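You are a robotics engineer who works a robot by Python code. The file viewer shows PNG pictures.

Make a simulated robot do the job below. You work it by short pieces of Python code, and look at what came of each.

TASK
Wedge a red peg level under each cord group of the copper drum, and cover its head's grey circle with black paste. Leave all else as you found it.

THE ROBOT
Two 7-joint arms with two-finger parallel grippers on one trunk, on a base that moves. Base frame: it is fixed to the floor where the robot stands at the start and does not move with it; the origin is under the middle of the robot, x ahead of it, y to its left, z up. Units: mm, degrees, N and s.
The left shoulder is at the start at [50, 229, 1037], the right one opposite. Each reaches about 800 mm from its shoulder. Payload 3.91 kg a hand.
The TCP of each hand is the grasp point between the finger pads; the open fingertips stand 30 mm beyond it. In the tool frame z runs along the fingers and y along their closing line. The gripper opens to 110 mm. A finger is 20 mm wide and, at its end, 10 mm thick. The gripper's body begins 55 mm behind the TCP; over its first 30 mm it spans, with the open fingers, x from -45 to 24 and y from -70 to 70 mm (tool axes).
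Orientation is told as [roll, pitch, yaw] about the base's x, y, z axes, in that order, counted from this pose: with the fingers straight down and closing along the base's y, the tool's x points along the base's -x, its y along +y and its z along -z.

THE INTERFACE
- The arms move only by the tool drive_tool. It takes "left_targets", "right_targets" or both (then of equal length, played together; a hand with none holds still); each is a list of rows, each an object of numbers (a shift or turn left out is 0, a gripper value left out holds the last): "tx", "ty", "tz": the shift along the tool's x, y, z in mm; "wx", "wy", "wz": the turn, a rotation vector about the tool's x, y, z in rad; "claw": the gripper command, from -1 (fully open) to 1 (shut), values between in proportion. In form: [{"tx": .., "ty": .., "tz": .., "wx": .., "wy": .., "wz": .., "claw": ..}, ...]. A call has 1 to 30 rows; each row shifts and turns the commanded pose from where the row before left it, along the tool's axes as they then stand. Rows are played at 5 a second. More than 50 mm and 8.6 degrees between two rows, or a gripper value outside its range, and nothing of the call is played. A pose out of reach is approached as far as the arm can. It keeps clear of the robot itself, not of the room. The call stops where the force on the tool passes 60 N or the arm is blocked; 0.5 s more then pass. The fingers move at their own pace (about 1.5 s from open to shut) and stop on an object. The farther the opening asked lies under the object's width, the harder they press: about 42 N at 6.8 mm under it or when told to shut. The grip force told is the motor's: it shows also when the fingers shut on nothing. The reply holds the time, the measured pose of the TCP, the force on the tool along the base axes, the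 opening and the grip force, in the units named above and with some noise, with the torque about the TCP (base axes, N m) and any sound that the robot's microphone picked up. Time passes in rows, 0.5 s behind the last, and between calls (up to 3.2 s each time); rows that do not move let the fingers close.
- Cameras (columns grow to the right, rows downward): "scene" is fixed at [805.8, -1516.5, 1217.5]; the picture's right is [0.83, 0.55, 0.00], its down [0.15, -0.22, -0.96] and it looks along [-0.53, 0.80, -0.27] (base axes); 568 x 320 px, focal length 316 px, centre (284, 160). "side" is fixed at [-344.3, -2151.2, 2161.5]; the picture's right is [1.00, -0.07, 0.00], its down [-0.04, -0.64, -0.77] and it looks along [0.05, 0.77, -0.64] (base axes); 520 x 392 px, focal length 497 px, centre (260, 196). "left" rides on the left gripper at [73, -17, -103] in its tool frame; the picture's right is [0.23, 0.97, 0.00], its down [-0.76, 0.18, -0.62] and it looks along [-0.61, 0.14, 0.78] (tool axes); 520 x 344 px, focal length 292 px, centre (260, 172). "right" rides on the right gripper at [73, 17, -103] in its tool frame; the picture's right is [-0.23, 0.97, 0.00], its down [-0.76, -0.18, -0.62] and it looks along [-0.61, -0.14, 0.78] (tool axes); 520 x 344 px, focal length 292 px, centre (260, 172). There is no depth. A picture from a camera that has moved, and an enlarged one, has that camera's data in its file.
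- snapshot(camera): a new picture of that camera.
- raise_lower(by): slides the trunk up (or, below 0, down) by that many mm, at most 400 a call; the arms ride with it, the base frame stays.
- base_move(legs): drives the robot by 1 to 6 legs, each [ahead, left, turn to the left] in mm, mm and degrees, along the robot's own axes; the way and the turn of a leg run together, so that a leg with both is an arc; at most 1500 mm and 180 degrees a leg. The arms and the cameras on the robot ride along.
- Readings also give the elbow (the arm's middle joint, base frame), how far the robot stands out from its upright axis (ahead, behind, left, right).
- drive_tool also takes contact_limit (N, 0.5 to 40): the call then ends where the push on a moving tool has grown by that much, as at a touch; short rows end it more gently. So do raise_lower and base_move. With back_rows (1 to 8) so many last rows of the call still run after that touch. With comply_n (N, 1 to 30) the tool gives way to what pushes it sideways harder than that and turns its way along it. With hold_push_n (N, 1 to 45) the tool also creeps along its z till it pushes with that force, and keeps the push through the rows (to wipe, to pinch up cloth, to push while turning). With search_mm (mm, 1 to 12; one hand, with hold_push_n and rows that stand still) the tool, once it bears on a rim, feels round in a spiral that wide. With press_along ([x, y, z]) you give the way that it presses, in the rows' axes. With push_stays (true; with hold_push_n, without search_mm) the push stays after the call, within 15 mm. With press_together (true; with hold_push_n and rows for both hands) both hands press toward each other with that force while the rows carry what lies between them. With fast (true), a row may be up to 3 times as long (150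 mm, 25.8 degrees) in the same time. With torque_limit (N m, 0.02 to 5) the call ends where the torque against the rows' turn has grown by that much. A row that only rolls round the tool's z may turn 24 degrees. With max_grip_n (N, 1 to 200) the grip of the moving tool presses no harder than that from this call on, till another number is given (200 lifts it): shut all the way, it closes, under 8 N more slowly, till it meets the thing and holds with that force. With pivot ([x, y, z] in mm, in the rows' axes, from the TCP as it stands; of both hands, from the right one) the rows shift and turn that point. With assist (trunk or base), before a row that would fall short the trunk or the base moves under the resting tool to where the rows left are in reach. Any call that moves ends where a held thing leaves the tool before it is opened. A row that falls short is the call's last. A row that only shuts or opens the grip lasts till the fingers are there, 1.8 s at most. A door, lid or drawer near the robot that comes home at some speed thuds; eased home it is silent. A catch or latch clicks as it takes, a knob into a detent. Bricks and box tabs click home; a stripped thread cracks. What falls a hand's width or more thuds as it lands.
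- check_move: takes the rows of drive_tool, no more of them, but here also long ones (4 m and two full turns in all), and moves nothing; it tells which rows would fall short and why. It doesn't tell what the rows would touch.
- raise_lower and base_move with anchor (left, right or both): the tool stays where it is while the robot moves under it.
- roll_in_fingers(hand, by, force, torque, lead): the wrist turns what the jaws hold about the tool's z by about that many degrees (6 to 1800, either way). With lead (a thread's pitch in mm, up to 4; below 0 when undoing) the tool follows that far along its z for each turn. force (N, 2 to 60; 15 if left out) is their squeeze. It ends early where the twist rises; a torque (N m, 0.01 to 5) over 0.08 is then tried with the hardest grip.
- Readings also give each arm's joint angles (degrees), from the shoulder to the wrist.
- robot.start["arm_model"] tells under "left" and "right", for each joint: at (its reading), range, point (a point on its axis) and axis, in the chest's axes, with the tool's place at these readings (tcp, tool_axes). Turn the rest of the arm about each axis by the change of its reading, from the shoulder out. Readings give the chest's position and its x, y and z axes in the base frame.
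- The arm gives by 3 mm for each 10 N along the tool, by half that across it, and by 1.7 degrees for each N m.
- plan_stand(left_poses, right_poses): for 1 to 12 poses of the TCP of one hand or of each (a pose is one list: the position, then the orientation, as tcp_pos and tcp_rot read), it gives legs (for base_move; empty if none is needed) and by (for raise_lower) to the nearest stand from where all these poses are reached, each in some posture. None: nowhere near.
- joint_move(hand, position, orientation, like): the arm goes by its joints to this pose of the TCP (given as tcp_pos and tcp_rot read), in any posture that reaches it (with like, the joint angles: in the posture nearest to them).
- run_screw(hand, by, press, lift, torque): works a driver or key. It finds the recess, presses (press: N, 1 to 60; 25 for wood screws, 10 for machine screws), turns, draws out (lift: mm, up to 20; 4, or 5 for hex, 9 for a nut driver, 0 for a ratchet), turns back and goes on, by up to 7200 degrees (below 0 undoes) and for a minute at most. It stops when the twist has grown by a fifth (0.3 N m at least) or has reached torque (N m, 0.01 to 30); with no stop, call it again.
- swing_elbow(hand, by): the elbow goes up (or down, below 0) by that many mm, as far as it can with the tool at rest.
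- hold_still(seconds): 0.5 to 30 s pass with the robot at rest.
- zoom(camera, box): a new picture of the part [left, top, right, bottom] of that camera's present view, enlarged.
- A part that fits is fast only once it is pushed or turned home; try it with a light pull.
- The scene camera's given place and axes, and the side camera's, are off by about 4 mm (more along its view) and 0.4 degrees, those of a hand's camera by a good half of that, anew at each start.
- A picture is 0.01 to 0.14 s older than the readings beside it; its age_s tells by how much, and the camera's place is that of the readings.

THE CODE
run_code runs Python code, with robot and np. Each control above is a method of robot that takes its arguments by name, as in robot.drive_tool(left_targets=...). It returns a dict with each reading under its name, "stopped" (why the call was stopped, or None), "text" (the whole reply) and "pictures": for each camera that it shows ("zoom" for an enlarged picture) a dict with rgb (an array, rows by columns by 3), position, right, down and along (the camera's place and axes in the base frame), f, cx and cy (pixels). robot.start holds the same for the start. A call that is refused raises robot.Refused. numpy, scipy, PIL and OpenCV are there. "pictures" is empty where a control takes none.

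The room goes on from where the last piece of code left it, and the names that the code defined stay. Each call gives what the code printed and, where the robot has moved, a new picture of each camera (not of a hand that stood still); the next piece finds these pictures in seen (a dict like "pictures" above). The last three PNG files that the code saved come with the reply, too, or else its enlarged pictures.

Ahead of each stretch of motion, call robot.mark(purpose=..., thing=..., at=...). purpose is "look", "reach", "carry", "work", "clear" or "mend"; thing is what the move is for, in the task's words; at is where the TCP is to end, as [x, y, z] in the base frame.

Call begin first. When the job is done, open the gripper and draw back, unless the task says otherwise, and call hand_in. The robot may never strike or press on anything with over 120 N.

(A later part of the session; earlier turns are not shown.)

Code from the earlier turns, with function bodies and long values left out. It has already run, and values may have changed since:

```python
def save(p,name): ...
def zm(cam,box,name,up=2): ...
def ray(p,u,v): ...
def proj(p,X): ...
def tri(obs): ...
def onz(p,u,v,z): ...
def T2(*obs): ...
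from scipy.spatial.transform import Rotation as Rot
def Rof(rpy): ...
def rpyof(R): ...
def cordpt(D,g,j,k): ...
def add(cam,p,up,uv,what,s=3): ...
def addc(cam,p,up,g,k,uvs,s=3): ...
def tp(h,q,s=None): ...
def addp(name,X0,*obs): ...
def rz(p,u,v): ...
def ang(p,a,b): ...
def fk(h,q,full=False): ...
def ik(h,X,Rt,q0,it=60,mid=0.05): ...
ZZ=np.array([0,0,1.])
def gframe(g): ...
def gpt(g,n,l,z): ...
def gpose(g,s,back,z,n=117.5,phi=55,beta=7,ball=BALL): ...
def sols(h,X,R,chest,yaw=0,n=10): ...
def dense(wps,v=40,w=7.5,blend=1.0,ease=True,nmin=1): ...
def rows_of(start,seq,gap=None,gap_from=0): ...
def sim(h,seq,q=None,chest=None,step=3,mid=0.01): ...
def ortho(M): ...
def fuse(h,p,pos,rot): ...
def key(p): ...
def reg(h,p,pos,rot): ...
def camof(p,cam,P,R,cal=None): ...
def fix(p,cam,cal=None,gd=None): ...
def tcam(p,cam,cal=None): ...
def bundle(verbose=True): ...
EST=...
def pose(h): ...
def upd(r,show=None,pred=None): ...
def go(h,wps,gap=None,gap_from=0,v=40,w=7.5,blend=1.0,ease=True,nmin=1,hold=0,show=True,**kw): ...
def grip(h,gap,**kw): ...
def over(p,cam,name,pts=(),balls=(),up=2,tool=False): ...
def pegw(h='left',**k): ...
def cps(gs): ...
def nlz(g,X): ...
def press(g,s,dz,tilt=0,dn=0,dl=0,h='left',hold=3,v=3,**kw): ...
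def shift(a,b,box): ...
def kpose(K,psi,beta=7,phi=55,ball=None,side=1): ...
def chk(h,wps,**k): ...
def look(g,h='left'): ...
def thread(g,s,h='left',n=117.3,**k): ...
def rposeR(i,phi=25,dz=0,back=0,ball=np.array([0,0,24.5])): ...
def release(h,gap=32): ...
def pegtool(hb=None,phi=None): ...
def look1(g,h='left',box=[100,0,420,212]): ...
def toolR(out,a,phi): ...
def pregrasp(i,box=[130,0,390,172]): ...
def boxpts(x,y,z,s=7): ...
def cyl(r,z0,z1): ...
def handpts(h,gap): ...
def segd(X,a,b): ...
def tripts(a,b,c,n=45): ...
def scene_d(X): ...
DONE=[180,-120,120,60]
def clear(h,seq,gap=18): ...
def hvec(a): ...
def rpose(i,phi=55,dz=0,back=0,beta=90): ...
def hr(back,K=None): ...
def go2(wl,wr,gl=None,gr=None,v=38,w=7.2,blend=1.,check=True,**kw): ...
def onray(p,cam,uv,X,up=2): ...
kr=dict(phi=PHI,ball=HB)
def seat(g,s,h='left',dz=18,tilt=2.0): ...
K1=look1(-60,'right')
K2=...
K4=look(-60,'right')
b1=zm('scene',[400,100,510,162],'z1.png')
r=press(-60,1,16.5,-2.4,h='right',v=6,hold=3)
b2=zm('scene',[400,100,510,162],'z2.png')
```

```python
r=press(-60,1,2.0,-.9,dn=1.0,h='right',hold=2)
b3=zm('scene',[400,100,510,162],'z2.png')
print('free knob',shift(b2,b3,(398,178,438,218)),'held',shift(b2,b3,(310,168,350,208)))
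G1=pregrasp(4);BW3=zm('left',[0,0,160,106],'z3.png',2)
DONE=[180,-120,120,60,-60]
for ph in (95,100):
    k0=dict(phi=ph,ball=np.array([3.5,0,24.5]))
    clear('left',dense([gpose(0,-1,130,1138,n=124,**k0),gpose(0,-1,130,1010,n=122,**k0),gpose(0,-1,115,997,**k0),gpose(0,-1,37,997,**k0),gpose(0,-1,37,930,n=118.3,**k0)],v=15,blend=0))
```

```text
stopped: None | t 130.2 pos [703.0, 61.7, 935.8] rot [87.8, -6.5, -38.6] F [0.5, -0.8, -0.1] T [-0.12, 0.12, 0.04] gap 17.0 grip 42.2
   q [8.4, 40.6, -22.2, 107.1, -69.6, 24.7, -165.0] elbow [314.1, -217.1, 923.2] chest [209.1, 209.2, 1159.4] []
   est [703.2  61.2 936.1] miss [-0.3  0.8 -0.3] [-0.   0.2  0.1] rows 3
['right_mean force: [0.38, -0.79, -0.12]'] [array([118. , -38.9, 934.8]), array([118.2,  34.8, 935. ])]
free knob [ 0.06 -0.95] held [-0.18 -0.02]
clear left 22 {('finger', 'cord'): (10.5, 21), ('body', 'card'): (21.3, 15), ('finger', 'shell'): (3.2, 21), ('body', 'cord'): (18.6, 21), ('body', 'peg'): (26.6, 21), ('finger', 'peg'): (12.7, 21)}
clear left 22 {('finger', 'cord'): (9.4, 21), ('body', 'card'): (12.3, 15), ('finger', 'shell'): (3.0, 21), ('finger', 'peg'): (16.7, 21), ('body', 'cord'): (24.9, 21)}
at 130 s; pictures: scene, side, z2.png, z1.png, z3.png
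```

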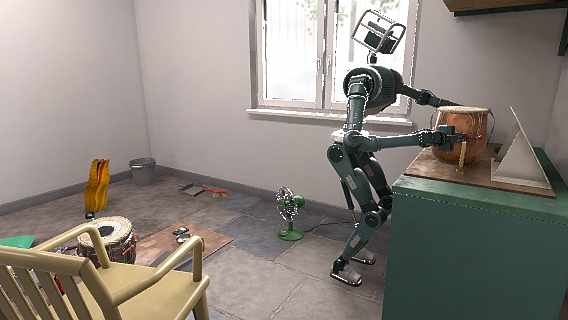

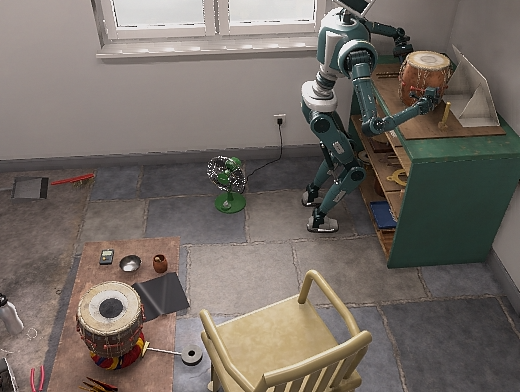

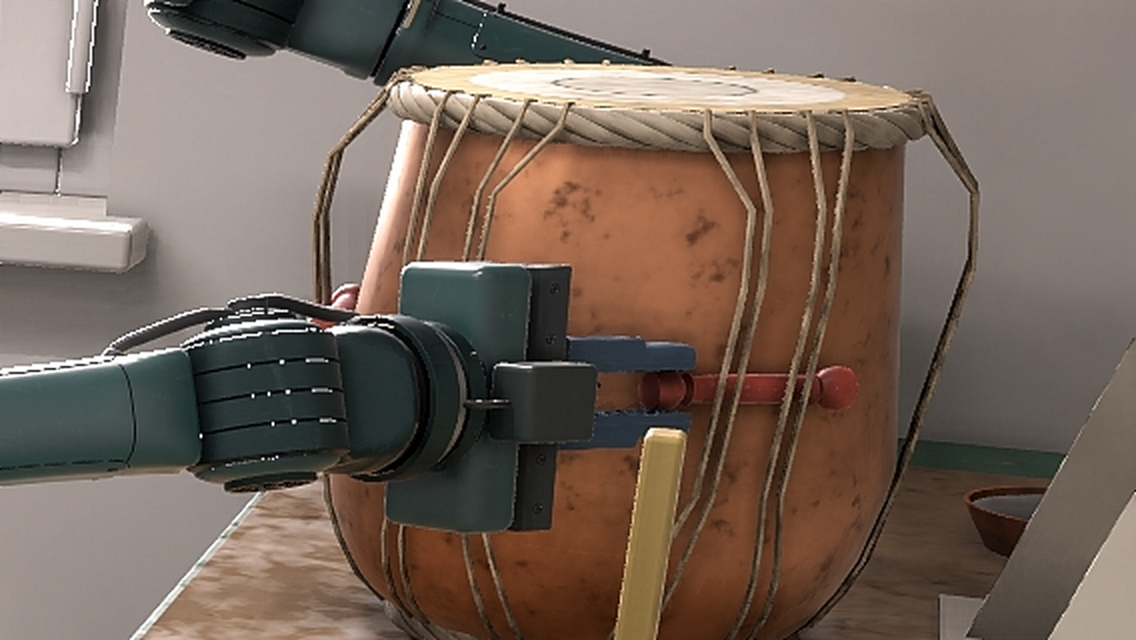

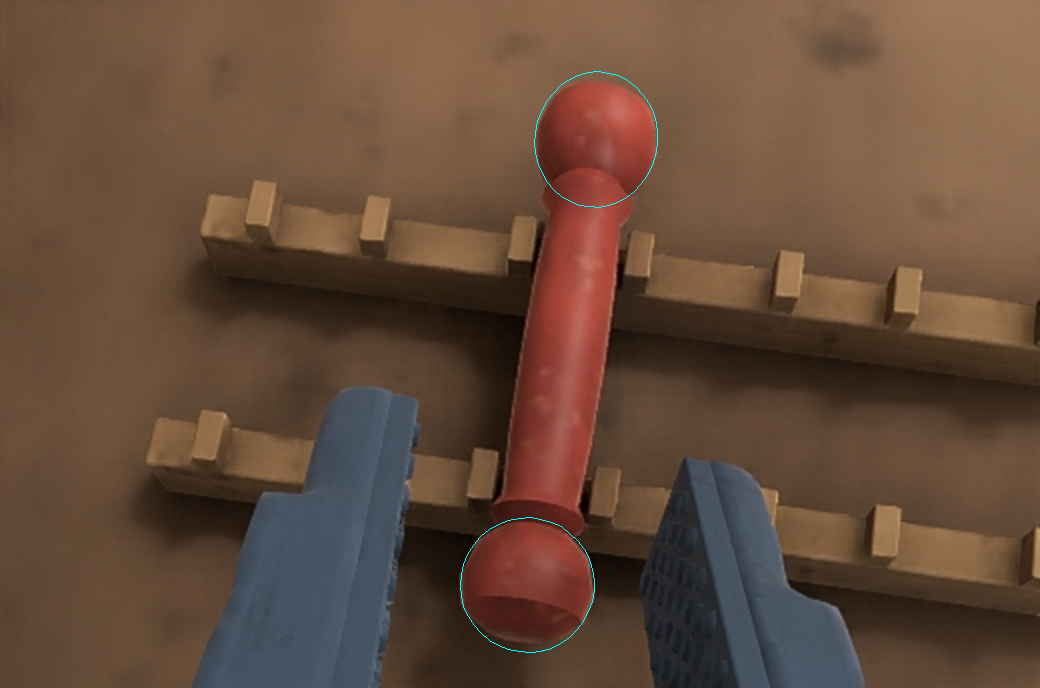

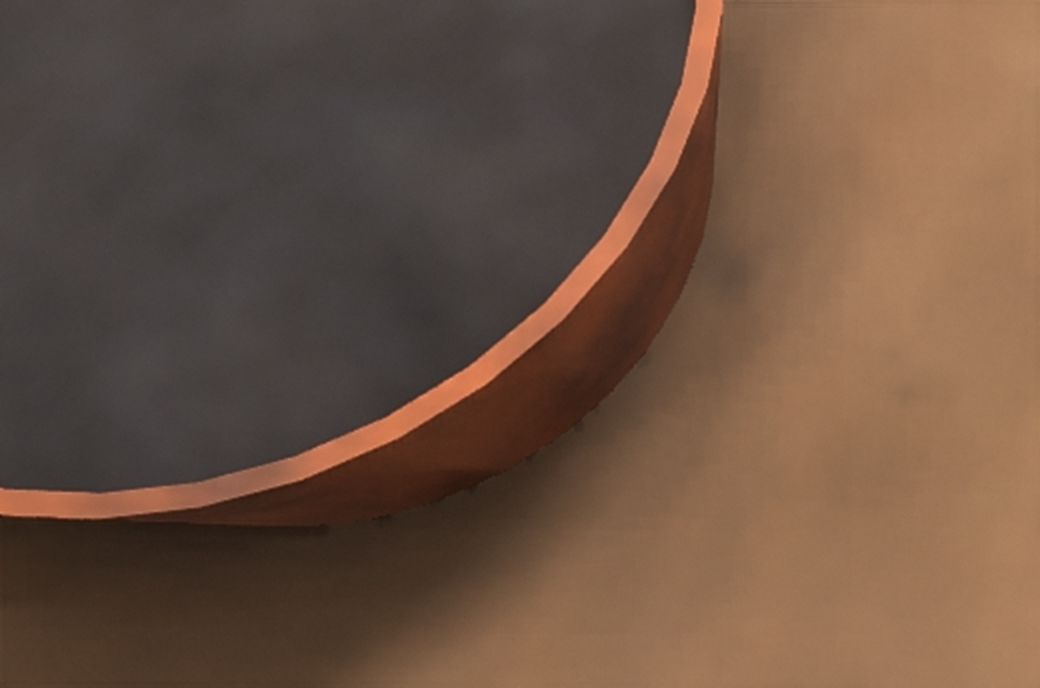

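```python
robot.mark(purpose='mend',thing='red peg',at=gpose(-60,1,37,932,**kr)[0].round().tolist())
P,R=pose('right')
r=go('right',[(P+[0,0,14],R)],v=2,ease=False,contact_limit=2)
K5=look(-60,'right')
```

```text
stopped: None | t 132.7 pos [701.7, 61.2, 950.4] rot [88.1, -6.5, -38.7] F [0.0, 0.0, 0.7] T [0.05, 0.01, -0.01] gap 17.0 grip 42.1
   q [9.8, 42.3, -22.9, 108.7, -70.7, 23.5, -161.7] elbow [319.6, -223.9, 930.4] chest [208.9, 209.3, 1159.4] []
   est [702.9  61.2 949.9] miss [-0.2  0.  -0.2] [ 0.2 -0.2 -0.1] rows 7
[array([117.9, -39.1, 948.7]), array([118.2,  34.6, 949.3])]
at 133 s; pictures: scene, right, side, z1.png, z2.png, z3.png
```

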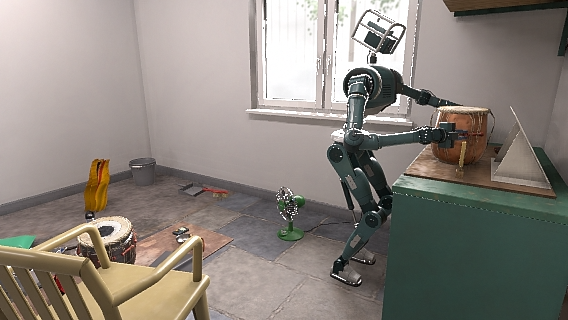

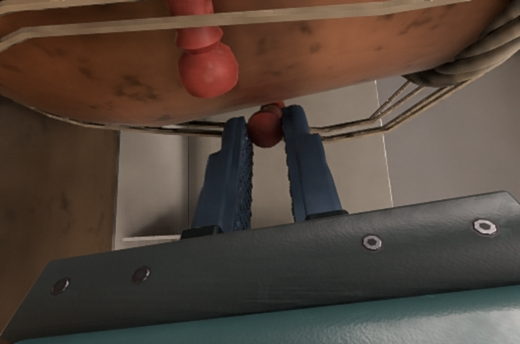

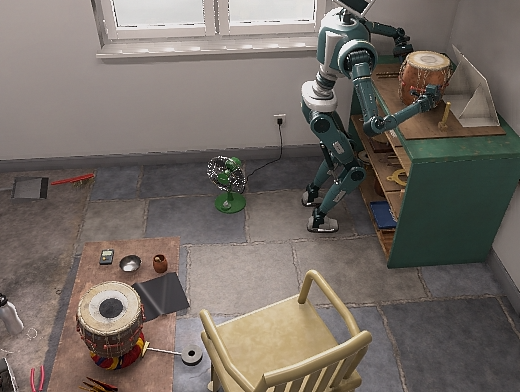

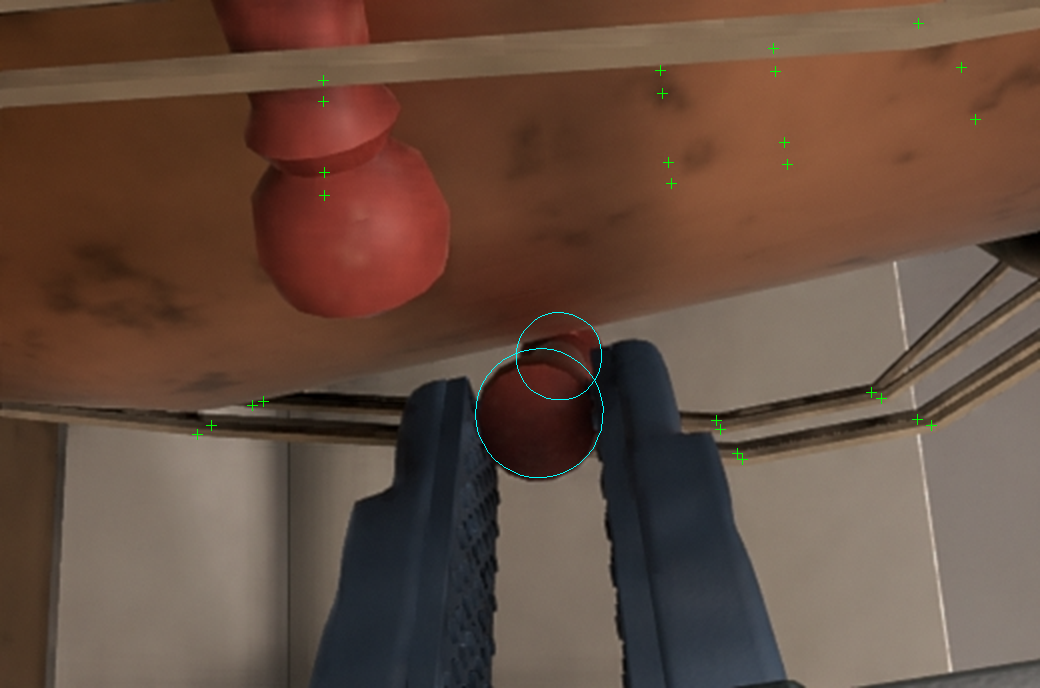

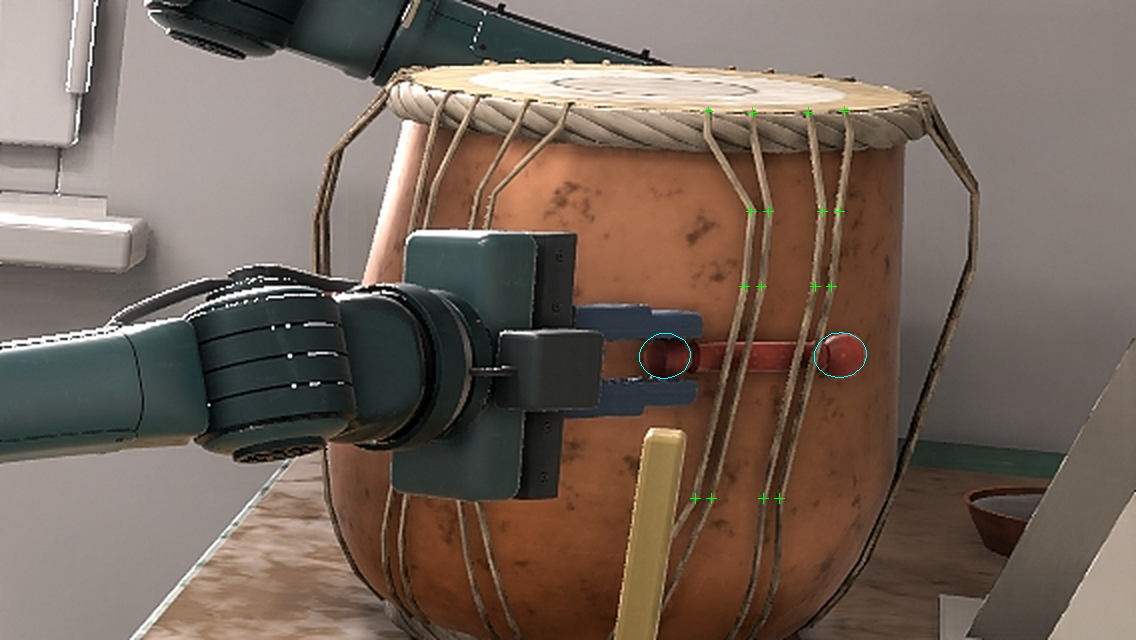

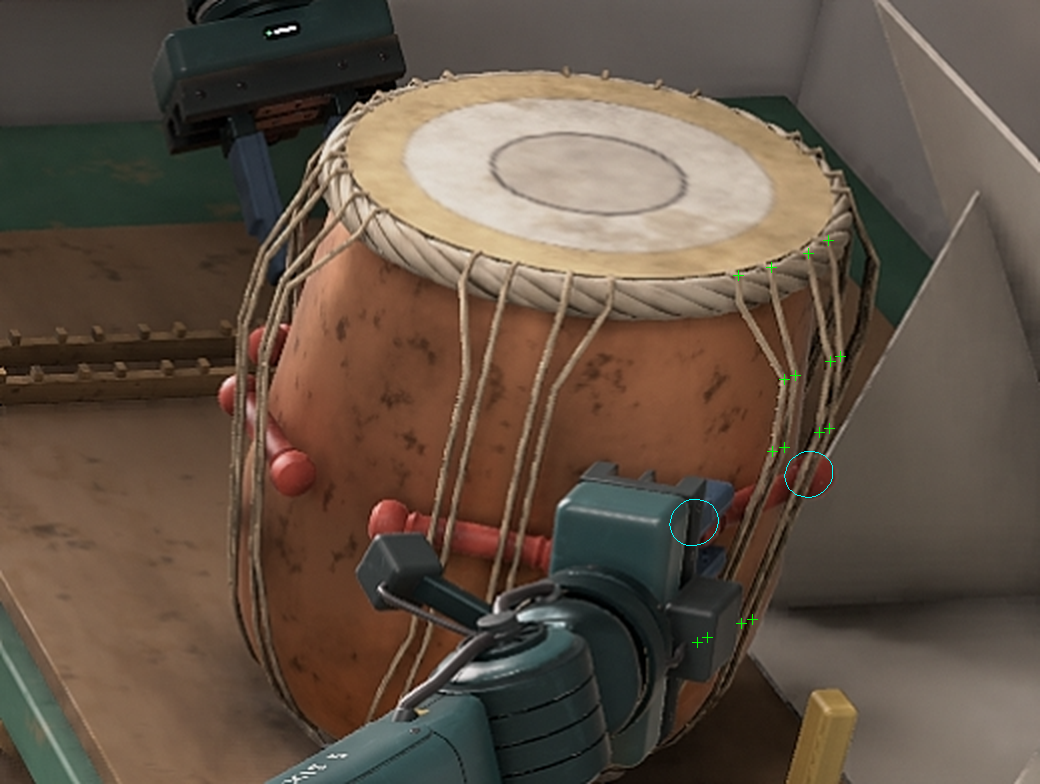

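```python
r=go('right',[gpose(-60,1,36.5,944,n=118.3,**kr),gpose(-60,1,36.5,924,n=118.4,**kr)],v=3,ease=False,blend=.5,contact_limit=4)
print([nlz(-60,x) for x in pegw('right')]);c0=zm('scene',[440,125,500,159],'z1.png')
r=press(-60,1,-22,3.4,h='right',v=4,hold=2)
c1=zm('scene',[440,125,500,159],'z2.png');print(r['text'])
```

```text
stopped: stopped in row 7 (right hand): the force on the tool changed by as much as was asked; the commanded pose now lies on the row's line, as far along as the tool got | t 134.7 pos [706.0, 61.7, 937.1] rot [87.6, -7.0, -38.3] F [-1.8, 1.7, 0.4] T [0.0, 0.02, 0.03] gap 17.0 grip 42.4
   q [9.3, 40.3, -22.5, 106.4, -70.0, 25.3, -164.9] elbow [315.3, -217.5, 922.2] chest [208.7, 209.6, 1159.3] []
   est [706.   62.  936.3] miss [ 0.5 -0.1 10.9] [-0.3 -0.4  0.2] rows 9
[array([118.7, -36.1, 934.9]), array([118.4,  37.6, 935.2])]
stopped: None | t 136.2 pos [705.8, 62.8, 932.2] rot [87.5, -6.4, -38.6] F [-4.2, -0.2, 23.5] T [0.83, -0.88, 0.07] gap 17.6 grip 42.0
   q [9.2, 39.9, -22.6, 105.7, -69.7, 25.2, -165.3] elbow [317.3, -213.6, 921.7] chest [206.6, 209.8, 1157.2] []
   est [705.3  62.6 932.4] miss [-0.9  0.5 14.6] [ 2.  -2.4 -0.4] rows 7
['right_mean force: [-3.81, 0.72, 24.77]'] [array([117.9, -36.4, 931. ]), array([118.1,  37.3, 930.9])]
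clock: 136.2
left_tcp_pos: [724.5, 598.4, 849.1]
left_tcp_rot: [-16.0, 49.2, 79.3]
left_wrist_force: [0.4, 0.0, 0.1]
left_mean force: [-0.06, -0.34, -0.11]
left_wrist_torque: [-0.02, 0.01, -0.03]
left_finger_gap: 32.5
left_gripper_force: 0.0
left_joint angles: [56.4, 55.7, -68.4, 49.8, 132.8, -78.3, 64.5]
left_elbow: [422.7, 685.2, 1059.7]
right_tcp_pos: [705.8, 62.8, 932.2]
right_tcp_rot: [87.5, -6.4, -38.6]
right_wrist_force: [-4.2, -0.2, 23.5]
right_mean force: [-3.81, 0.72, 24.77]
right_wrist_torque: [0.83, -0.88, 0.07]
right_finger_gap: 17.6
right_gripper_force: 42.0
right_joint angles: [9.2, 39.9, -22.6, 105.7, -69.7, 25.2, -165.3]
right_elbow: [317.3, -213.6, 921.7]
right joints allow a turn about the tool's z of: [360.0, -10.0]
trunk travel left (down, up): [-378.0, 125.0]
robot x, y, heading: [206.8, 210.1, 0.0]
stands out: [567.0, 295.0, 590.0, 495.0]
chest position: [206.6, 209.8, 1157.2]
chest axes: [[1.0, 0.0017, 0.0025], [-0.0017, 1.0, -0.0005], [-0.0025, 0.0005, 1.0]]
stops so far: 1
at 136 s; pictures: scene, right, side, z1.png, z2.png
```

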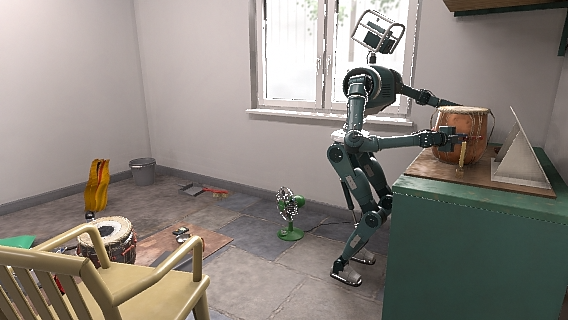

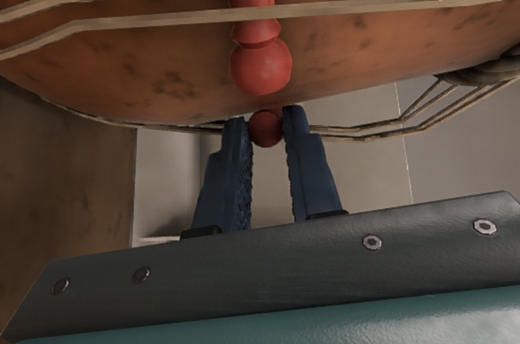

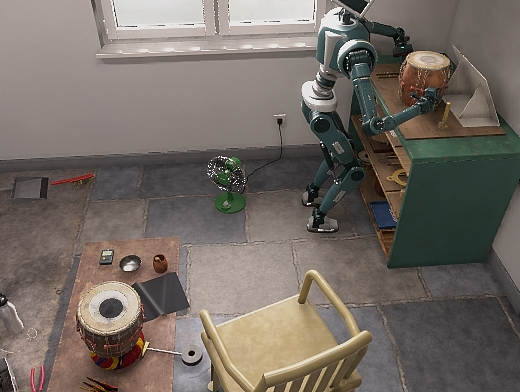

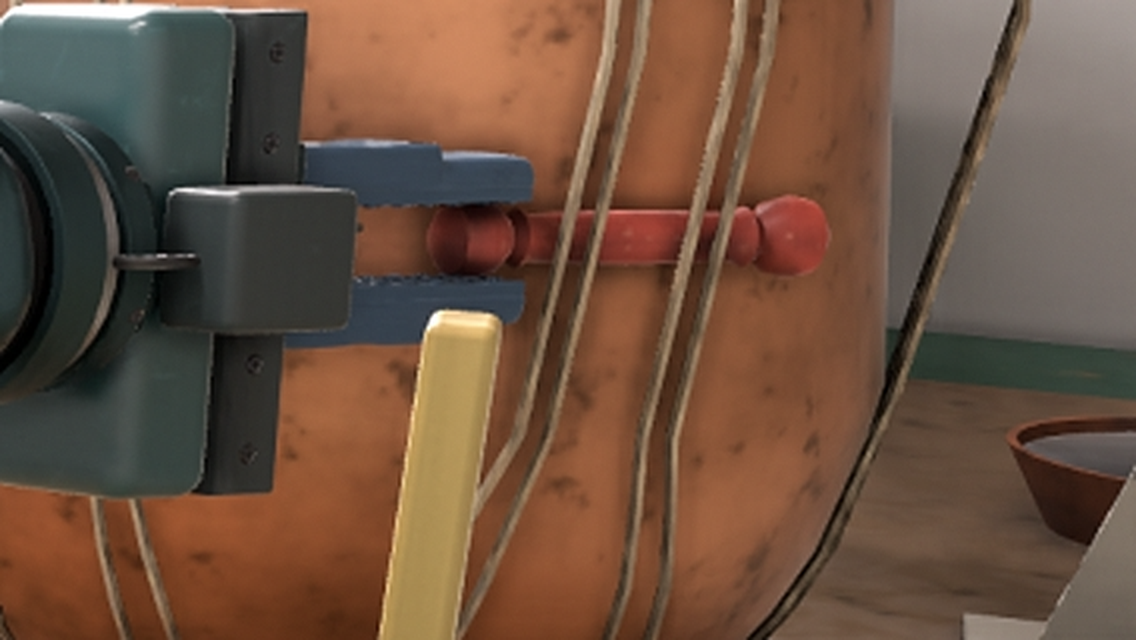

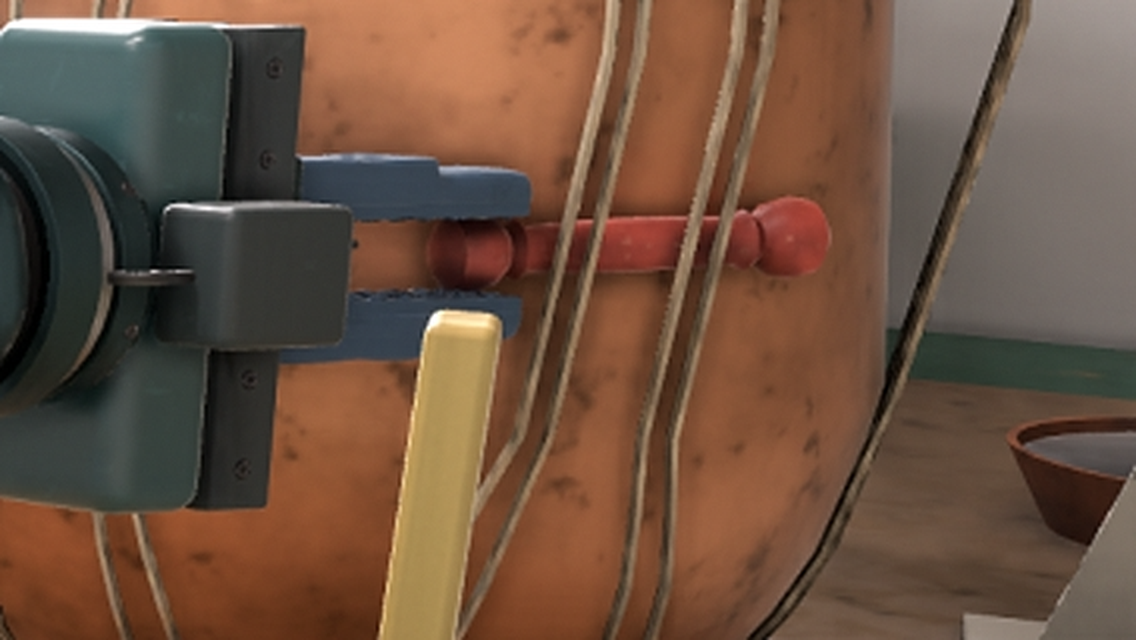

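```python
r=press(-60,1,21.5,-4.2,dn=1.0,h='right',v=6,hold=3)
c2=zm('scene',[440,125,500,159],'z2.png')
```

```text
stopped: None | t 137.5 pos [706.8, 63.2, 933.0] rot [88.0, -6.8, -38.2] F [-3.4, 3.1, -0.3] T [-0.04, 0.02, 0.16] gap 17.5 grip 42.1
   q [8.8, 39.2, -21.6, 105.7, -69.1, 26.4, -166.8] elbow [317.0, -210.0, 919.7] chest [208.9, 209.6, 1157.2] []
   est [706.5  63.2 933.1] miss [  0.7   1.5 -16.4] [-2.   3.   0.5] rows 6
['right_mean force: [-3.38, 2.13, 0.06]'] [array([117.9, -35.1, 931.9]), array([117.4,  38.6, 932.6])]
at 138 s; pictures: scene, side, z2.png
```

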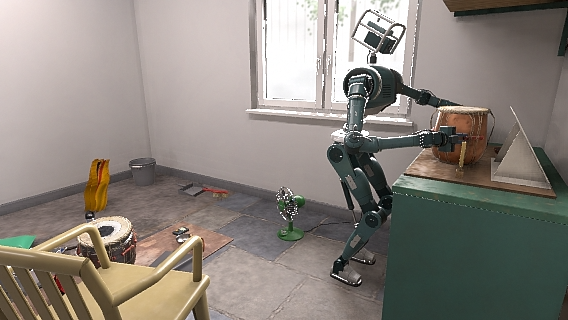

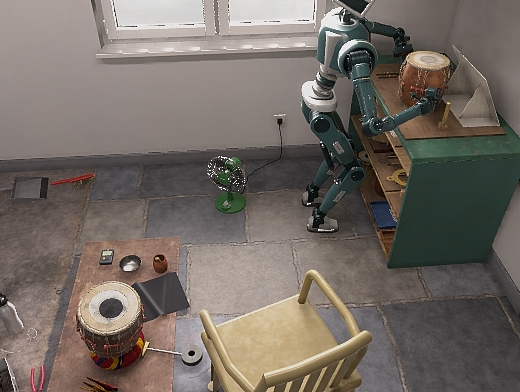

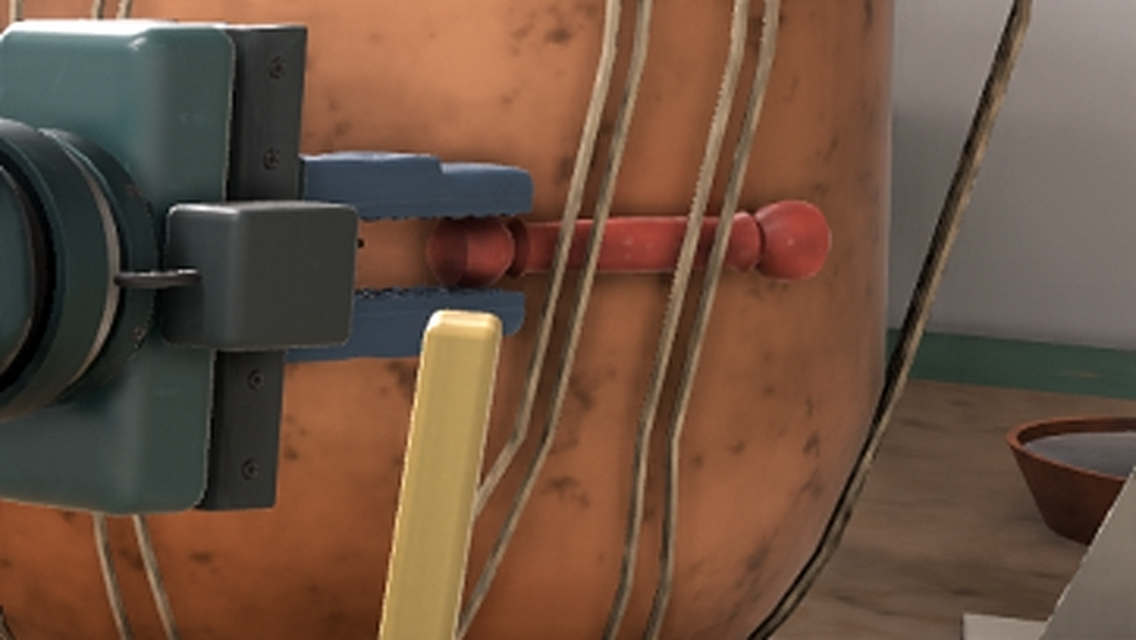

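```python
r=press(-60,1,2.5,-.3,dn=-1.5,dl=-.7,h='right',hold=3)
c3=zm('scene',[440,125,500,159],'z2.png')
```

```text
stopped: None | t 139.2 pos [707.5, 62.4, 940.1] rot [88.5, -7.2, -38.6] F [-0.1, 0.7, -0.3] T [0.0, -0.03, 0.02] gap 17.5 grip 42.1
   q [8.9, 39.5, -21.6, 106.5, -69.5, 25.6, -166.1] elbow [315.4, -211.0, 919.0] chest [209.1, 209.4, 1157.3] []
   est [707.   61.8 940. ] miss [ 1.9 -2.3  4.7] [ 0.  -0.3 -0.4] rows 4
['right_mean force: [-0.6, 0.75, 0.21]'] [array([119.5, -35.3, 938.9]), array([119.5,  38.4, 940.4])]
at 139 s; pictures: scene, right, side, z2.png
```

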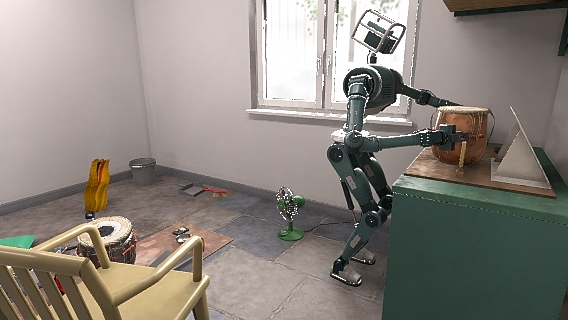

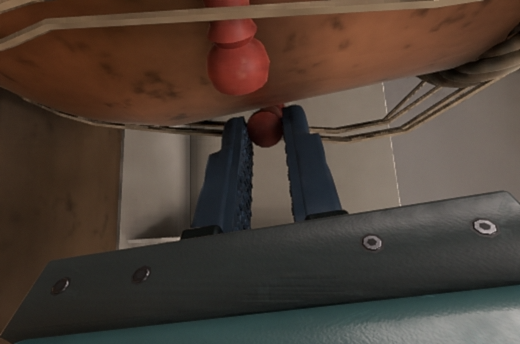

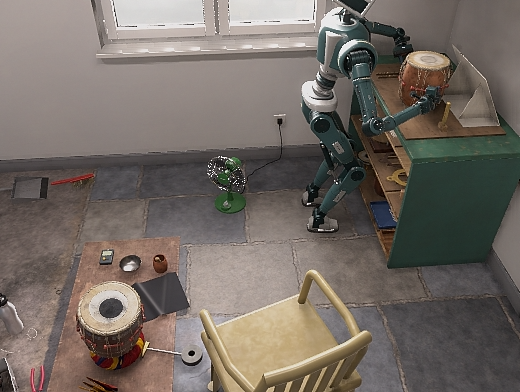

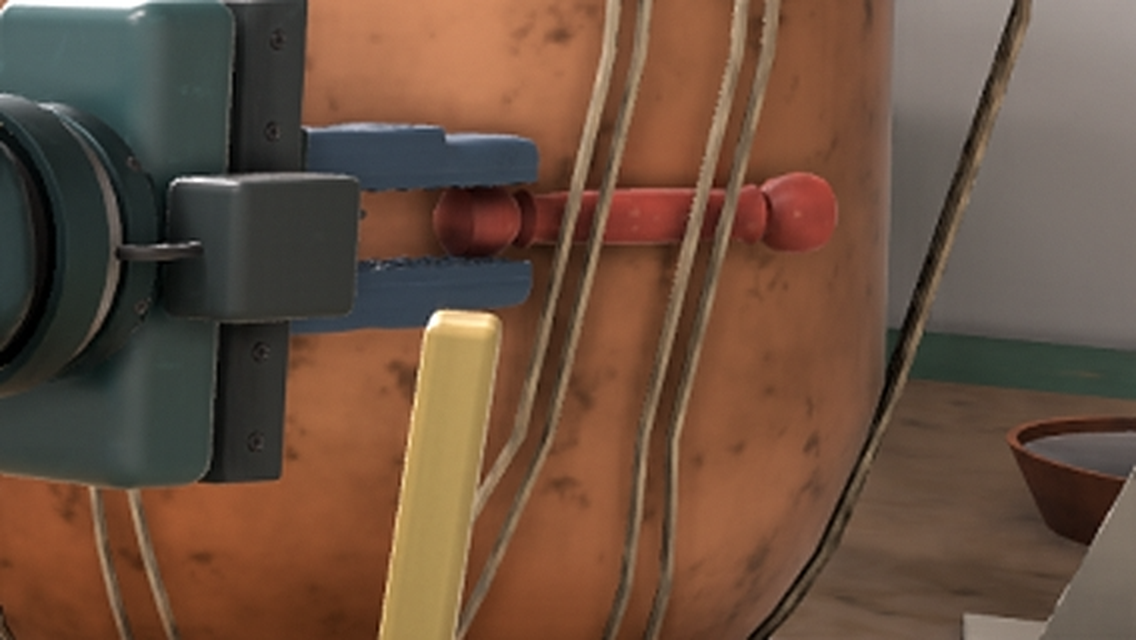

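```python
def tilted(ps,g,s,tilt):
    P,R=ps;c=np.mean([P+R@x for x in pegtool()],0);Q=Rot.from_rotvec(np.cross(ZZ,s*gframe(g)[1])*np.radians(tilt)).as_matrix();return c+Q@(P-c),Q@R
r=go('right',[tilted(gpose(-60,1,36.8,947,n=118.0,**kr),-60,1,1.3)],v=4,ease=False,hold=1)
print([nlz(-60,x) for x in pegw('right')])
r=go('right',[tilted(gpose(-60,1,36.8,924,n=118.0,**kr),-60,1,1.3)],v=3,ease=False,contact_limit=4)
print([nlz(-60,x) for x in pegw('right')]);c0=zm('scene',[440,125,500,159],'z1.png')
r=press(-60,1,-19,3.0,h='right',v=4,hold=2)
c1=zm('scene',[440,125,500,159],'z2.png')
r=press(-60,1,14.5,-2.8,h='right',v=6,hold=3)
c2=zm('scene',[440,125,500,159],'z3.png')
r=upd(robot.hold_still(seconds=1.0),'right',{k:(EST[k][0],.1) for k in EST});print(r.get('right_mean force'))
```

```text
stopped: None | t 140.6 pos [705.2, 62.2, 946.3] rot [86.3, -6.0, -38.5] F [1.3, -0.1, -0.2] T [0.01, 0.0, 0.0] gap 17.5 grip 42.4
   q [11.2, 43.8, -25.1, 108.9, -73.1, 22.6, -157.6] elbow [321.1, -229.2, 936.1] chest [209.1, 209.3, 1157.2] []
   est [705.   62.3 947.8] miss [ 0. -0. -2.] [ 0.1  0.1 -0.2] rows 4
[array([118.1, -36.8, 945.8]), array([118.3,  36.9, 944.1])]
stopped: stopped in row 6 (right hand): the force on the tool changed by as much as was asked; the commanded pose now lies on the row's line, as far along as the tool got | t 142.3 pos [705.2, 63.2, 938.1] rot [86.5, -6.1, -38.2] F [0.7, -1.6, 0.3] T [-0.01, 0.02, -0.01] gap 17.5 grip 42.0
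   q [10.1, 41.8, -23.7, 107.2, -71.4, 24.5, -161.5] elbow [316.0, -220.3, 928.5] chest [209.2, 209.4, 1157.1] []
   est [705.1  62.5 937.5] miss [ 0.   0.2 10.7] [ 0.2 -0.1  0.2] rows 8
[array([117.8, -36.7, 935.7]), array([117.6,  37. , 934.2])]
stopped: None | t 143.5 pos [704.5, 62.6, 935.2] rot [85.9, -6.0, -38.3] F [1.2, -1.7, 19.1] T [0.72, -0.78, -0.1] gap 17.6 grip 41.6
   q [10.3, 42.0, -24.3, 106.8, -71.7, 24.2, -161.1] elbow [317.2, -222.0, 927.7] chest [208.2, 209.2, 1157.5] []
   est [704.8  61.6 935. ] miss [-0.5 -1.  13.5] [ 1.1 -2.2 -0.1] rows 6
['right_mean force: [0.78, -1.92, 18.33]'] [array([118.4, -37.4, 932.9]), array([118.4,  36.3, 930.8])]
stopped: None | t 144.6 pos [704.5, 62.6, 935.2] rot [86.5, -6.2, -38.4] F [0.2, -2.0, 2.7] T [0.09, -0.15, 0.08] gap 17.5 grip 42.2
   q [9.7, 41.5, -23.6, 107.0, -71.6, 24.2, -161.9] elbow [319.3, -216.7, 927.7] chest [209.2, 209.3, 1157.8] []
   est [704.9  62.1 935.2] miss [  0.2   0.5 -11.4] [-1.1  2.  -0.1] rows 5
['right_mean force: [1.11, -1.95, 1.55]'] [array([118.1, -37. , 933.4]), array([118.2,  36.7, 931.9])]
stopped: None | t 145.6 pos [704.4, 62.6, 935.5] rot [86.6, -6.2, -38.4] F [1.2, -2.5, 3.7] T [0.06, -0.14, 0.06] gap 17.5 grip 42.4
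   q [9.7, 41.5, -23.6, 107.0, -71.5, 24.3, -161.9] elbow [319.3, -216.7, 927.7] chest [209.1, 209.3, 1157.8] []
[1.8, -2.53, 2.48]
at 146 s; pictures: scene, right, side, z1.png, z2.png, z3.png
```

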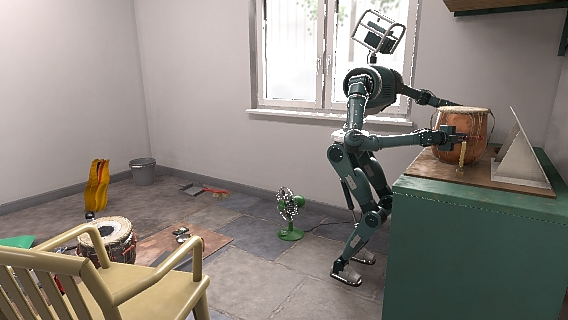

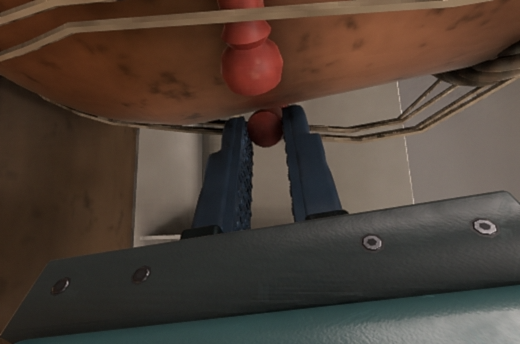

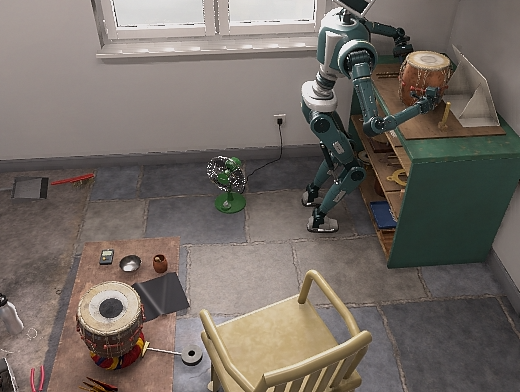

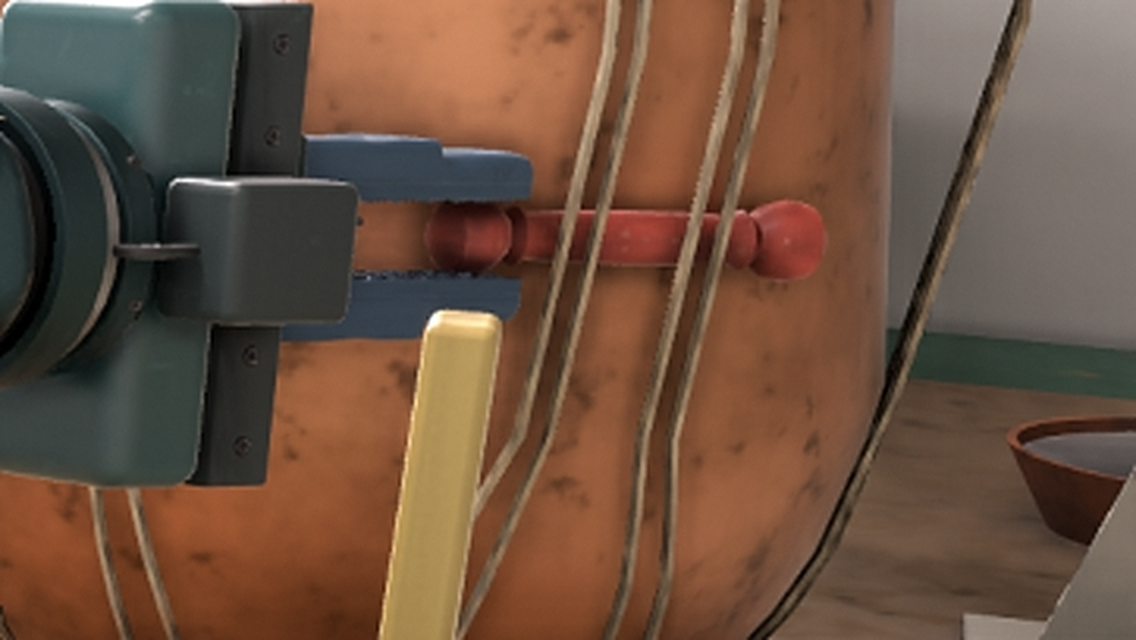

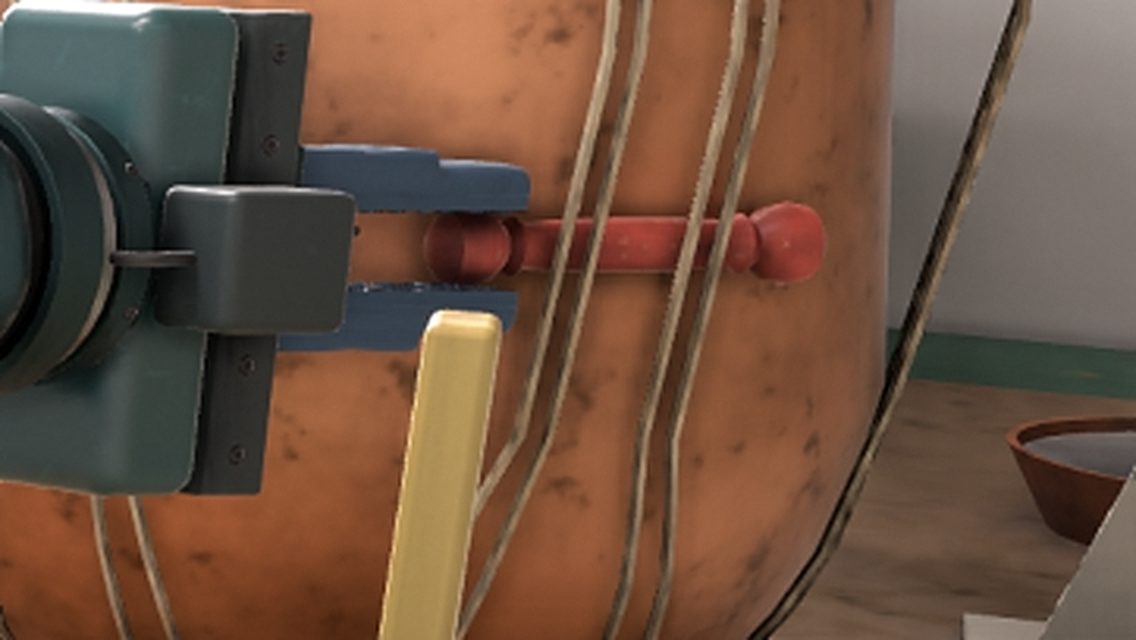

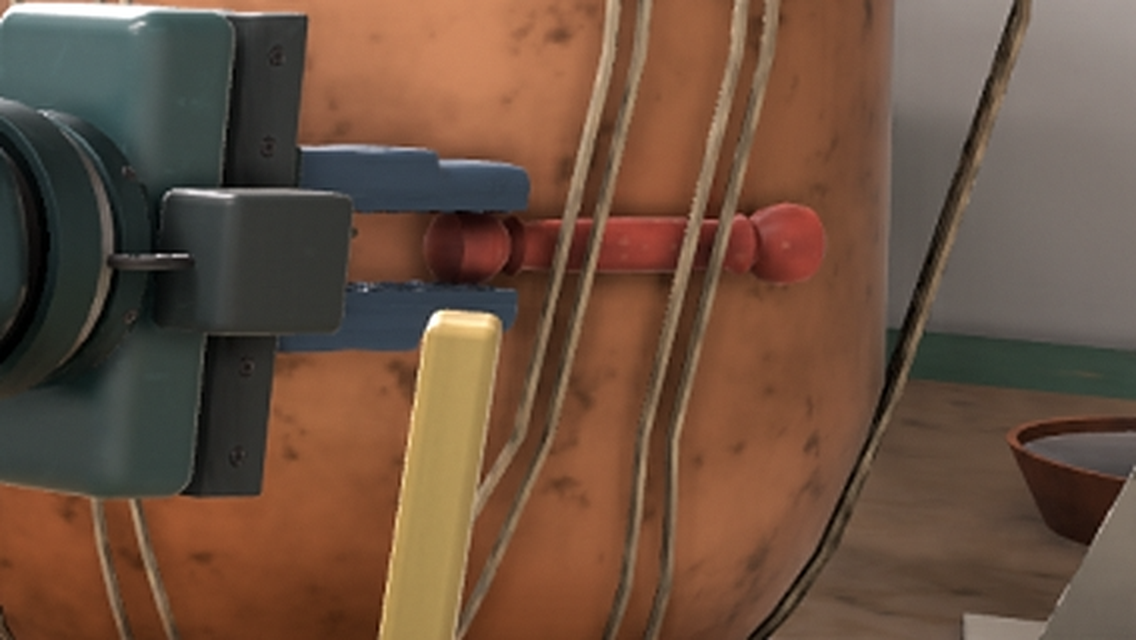

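```python
r=press(-60,1,4.0,-.4,dn=.8,h='right',v=.5,hold=2,contact_limit=4.8)
c3=zm('scene',[440,125,500,159],'z3.png')
print('free',shift(c2,c3,(375,100,415,142)),'held',shift(c2,c3,(212,95,262,150)))
```

```text
stopped: None | t 147.8 pos [705.2, 62.0, 935.4] rot [86.3, -6.3, -38.2] F [1.2, -1.6, -1.5] T [-0.02, -0.02, -0.05] gap 17.4 grip 41.7
   q [10.0, 41.9, -23.8, 107.2, -71.7, 24.4, -161.4] elbow [316.4, -222.5, 930.2] chest [209.3, 209.2, 1157.8] []
   est [705.   61.5 937.4] miss [-0.3  0.1 -1.6] [-0.4  0.4  0.2] rows 10
['right_mean force: [1.7, -2.27, 0.3]'] [array([118.6, -37.3, 935.5]), array([118.4,  36.4, 933.9])]
free [ 0.36 -0.25] held [ 0.78 -2.2 ]
at 148 s; pictures: scene, side, z3.png
```

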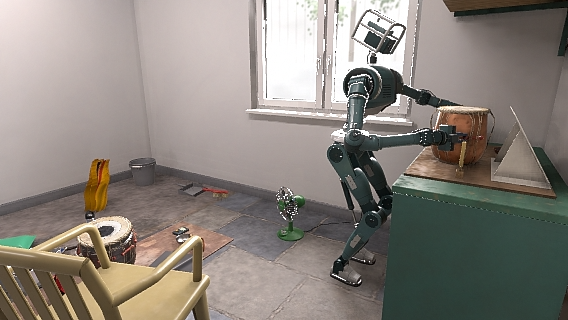

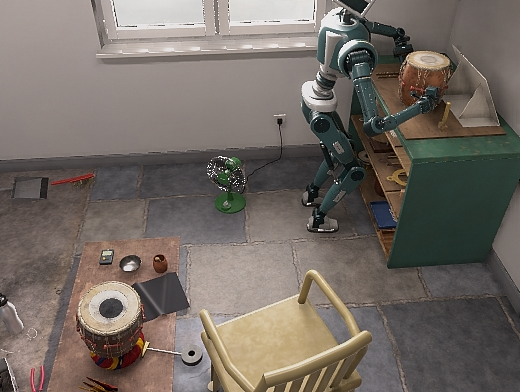

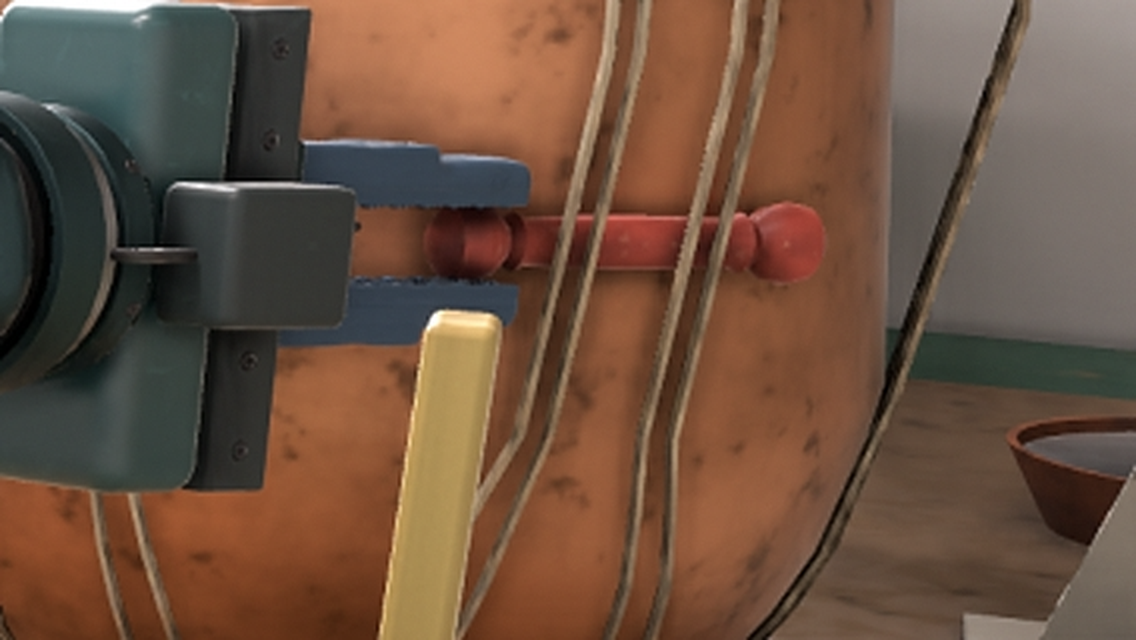

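```python
r=press(-60,1,1.5,-.2,dn=.6,h='right',v=.75,hold=4)
c4=zm('scene',[440,125,500,159],'z3.png')
print('free',shift(c3,c4,(375,100,415,142)),'held',shift(c3,c4,(212,95,262,150)))
```

```text
stopped: None | t 149.1 pos [705.3, 62.2, 935.8] rot [86.4, -6.3, -38.1] F [-0.2, -3.0, -0.3] T [-0.06, 0.08, 0.01] gap 17.4 grip 42.1
   q [10.0, 41.8, -23.8, 107.2, -71.8, 24.4, -161.5] elbow [317.8, -224.0, 929.1] chest [209.3, 209.1, 1157.8] []
   est [705.3  61.7 937.3] miss [-0.   0.8 -1.4] [-0.1  0.2  0. ] rows 6
['right_mean force: [-0.01, -3.16, -0.16]'] [array([118.5, -36.9, 935.4]), array([118.3,  36.8, 933.9])]
free [ 0.48 -0.12] held [ 0.45 -0.5 ]
at 149 s; pictures: scene, side, z3.png
```

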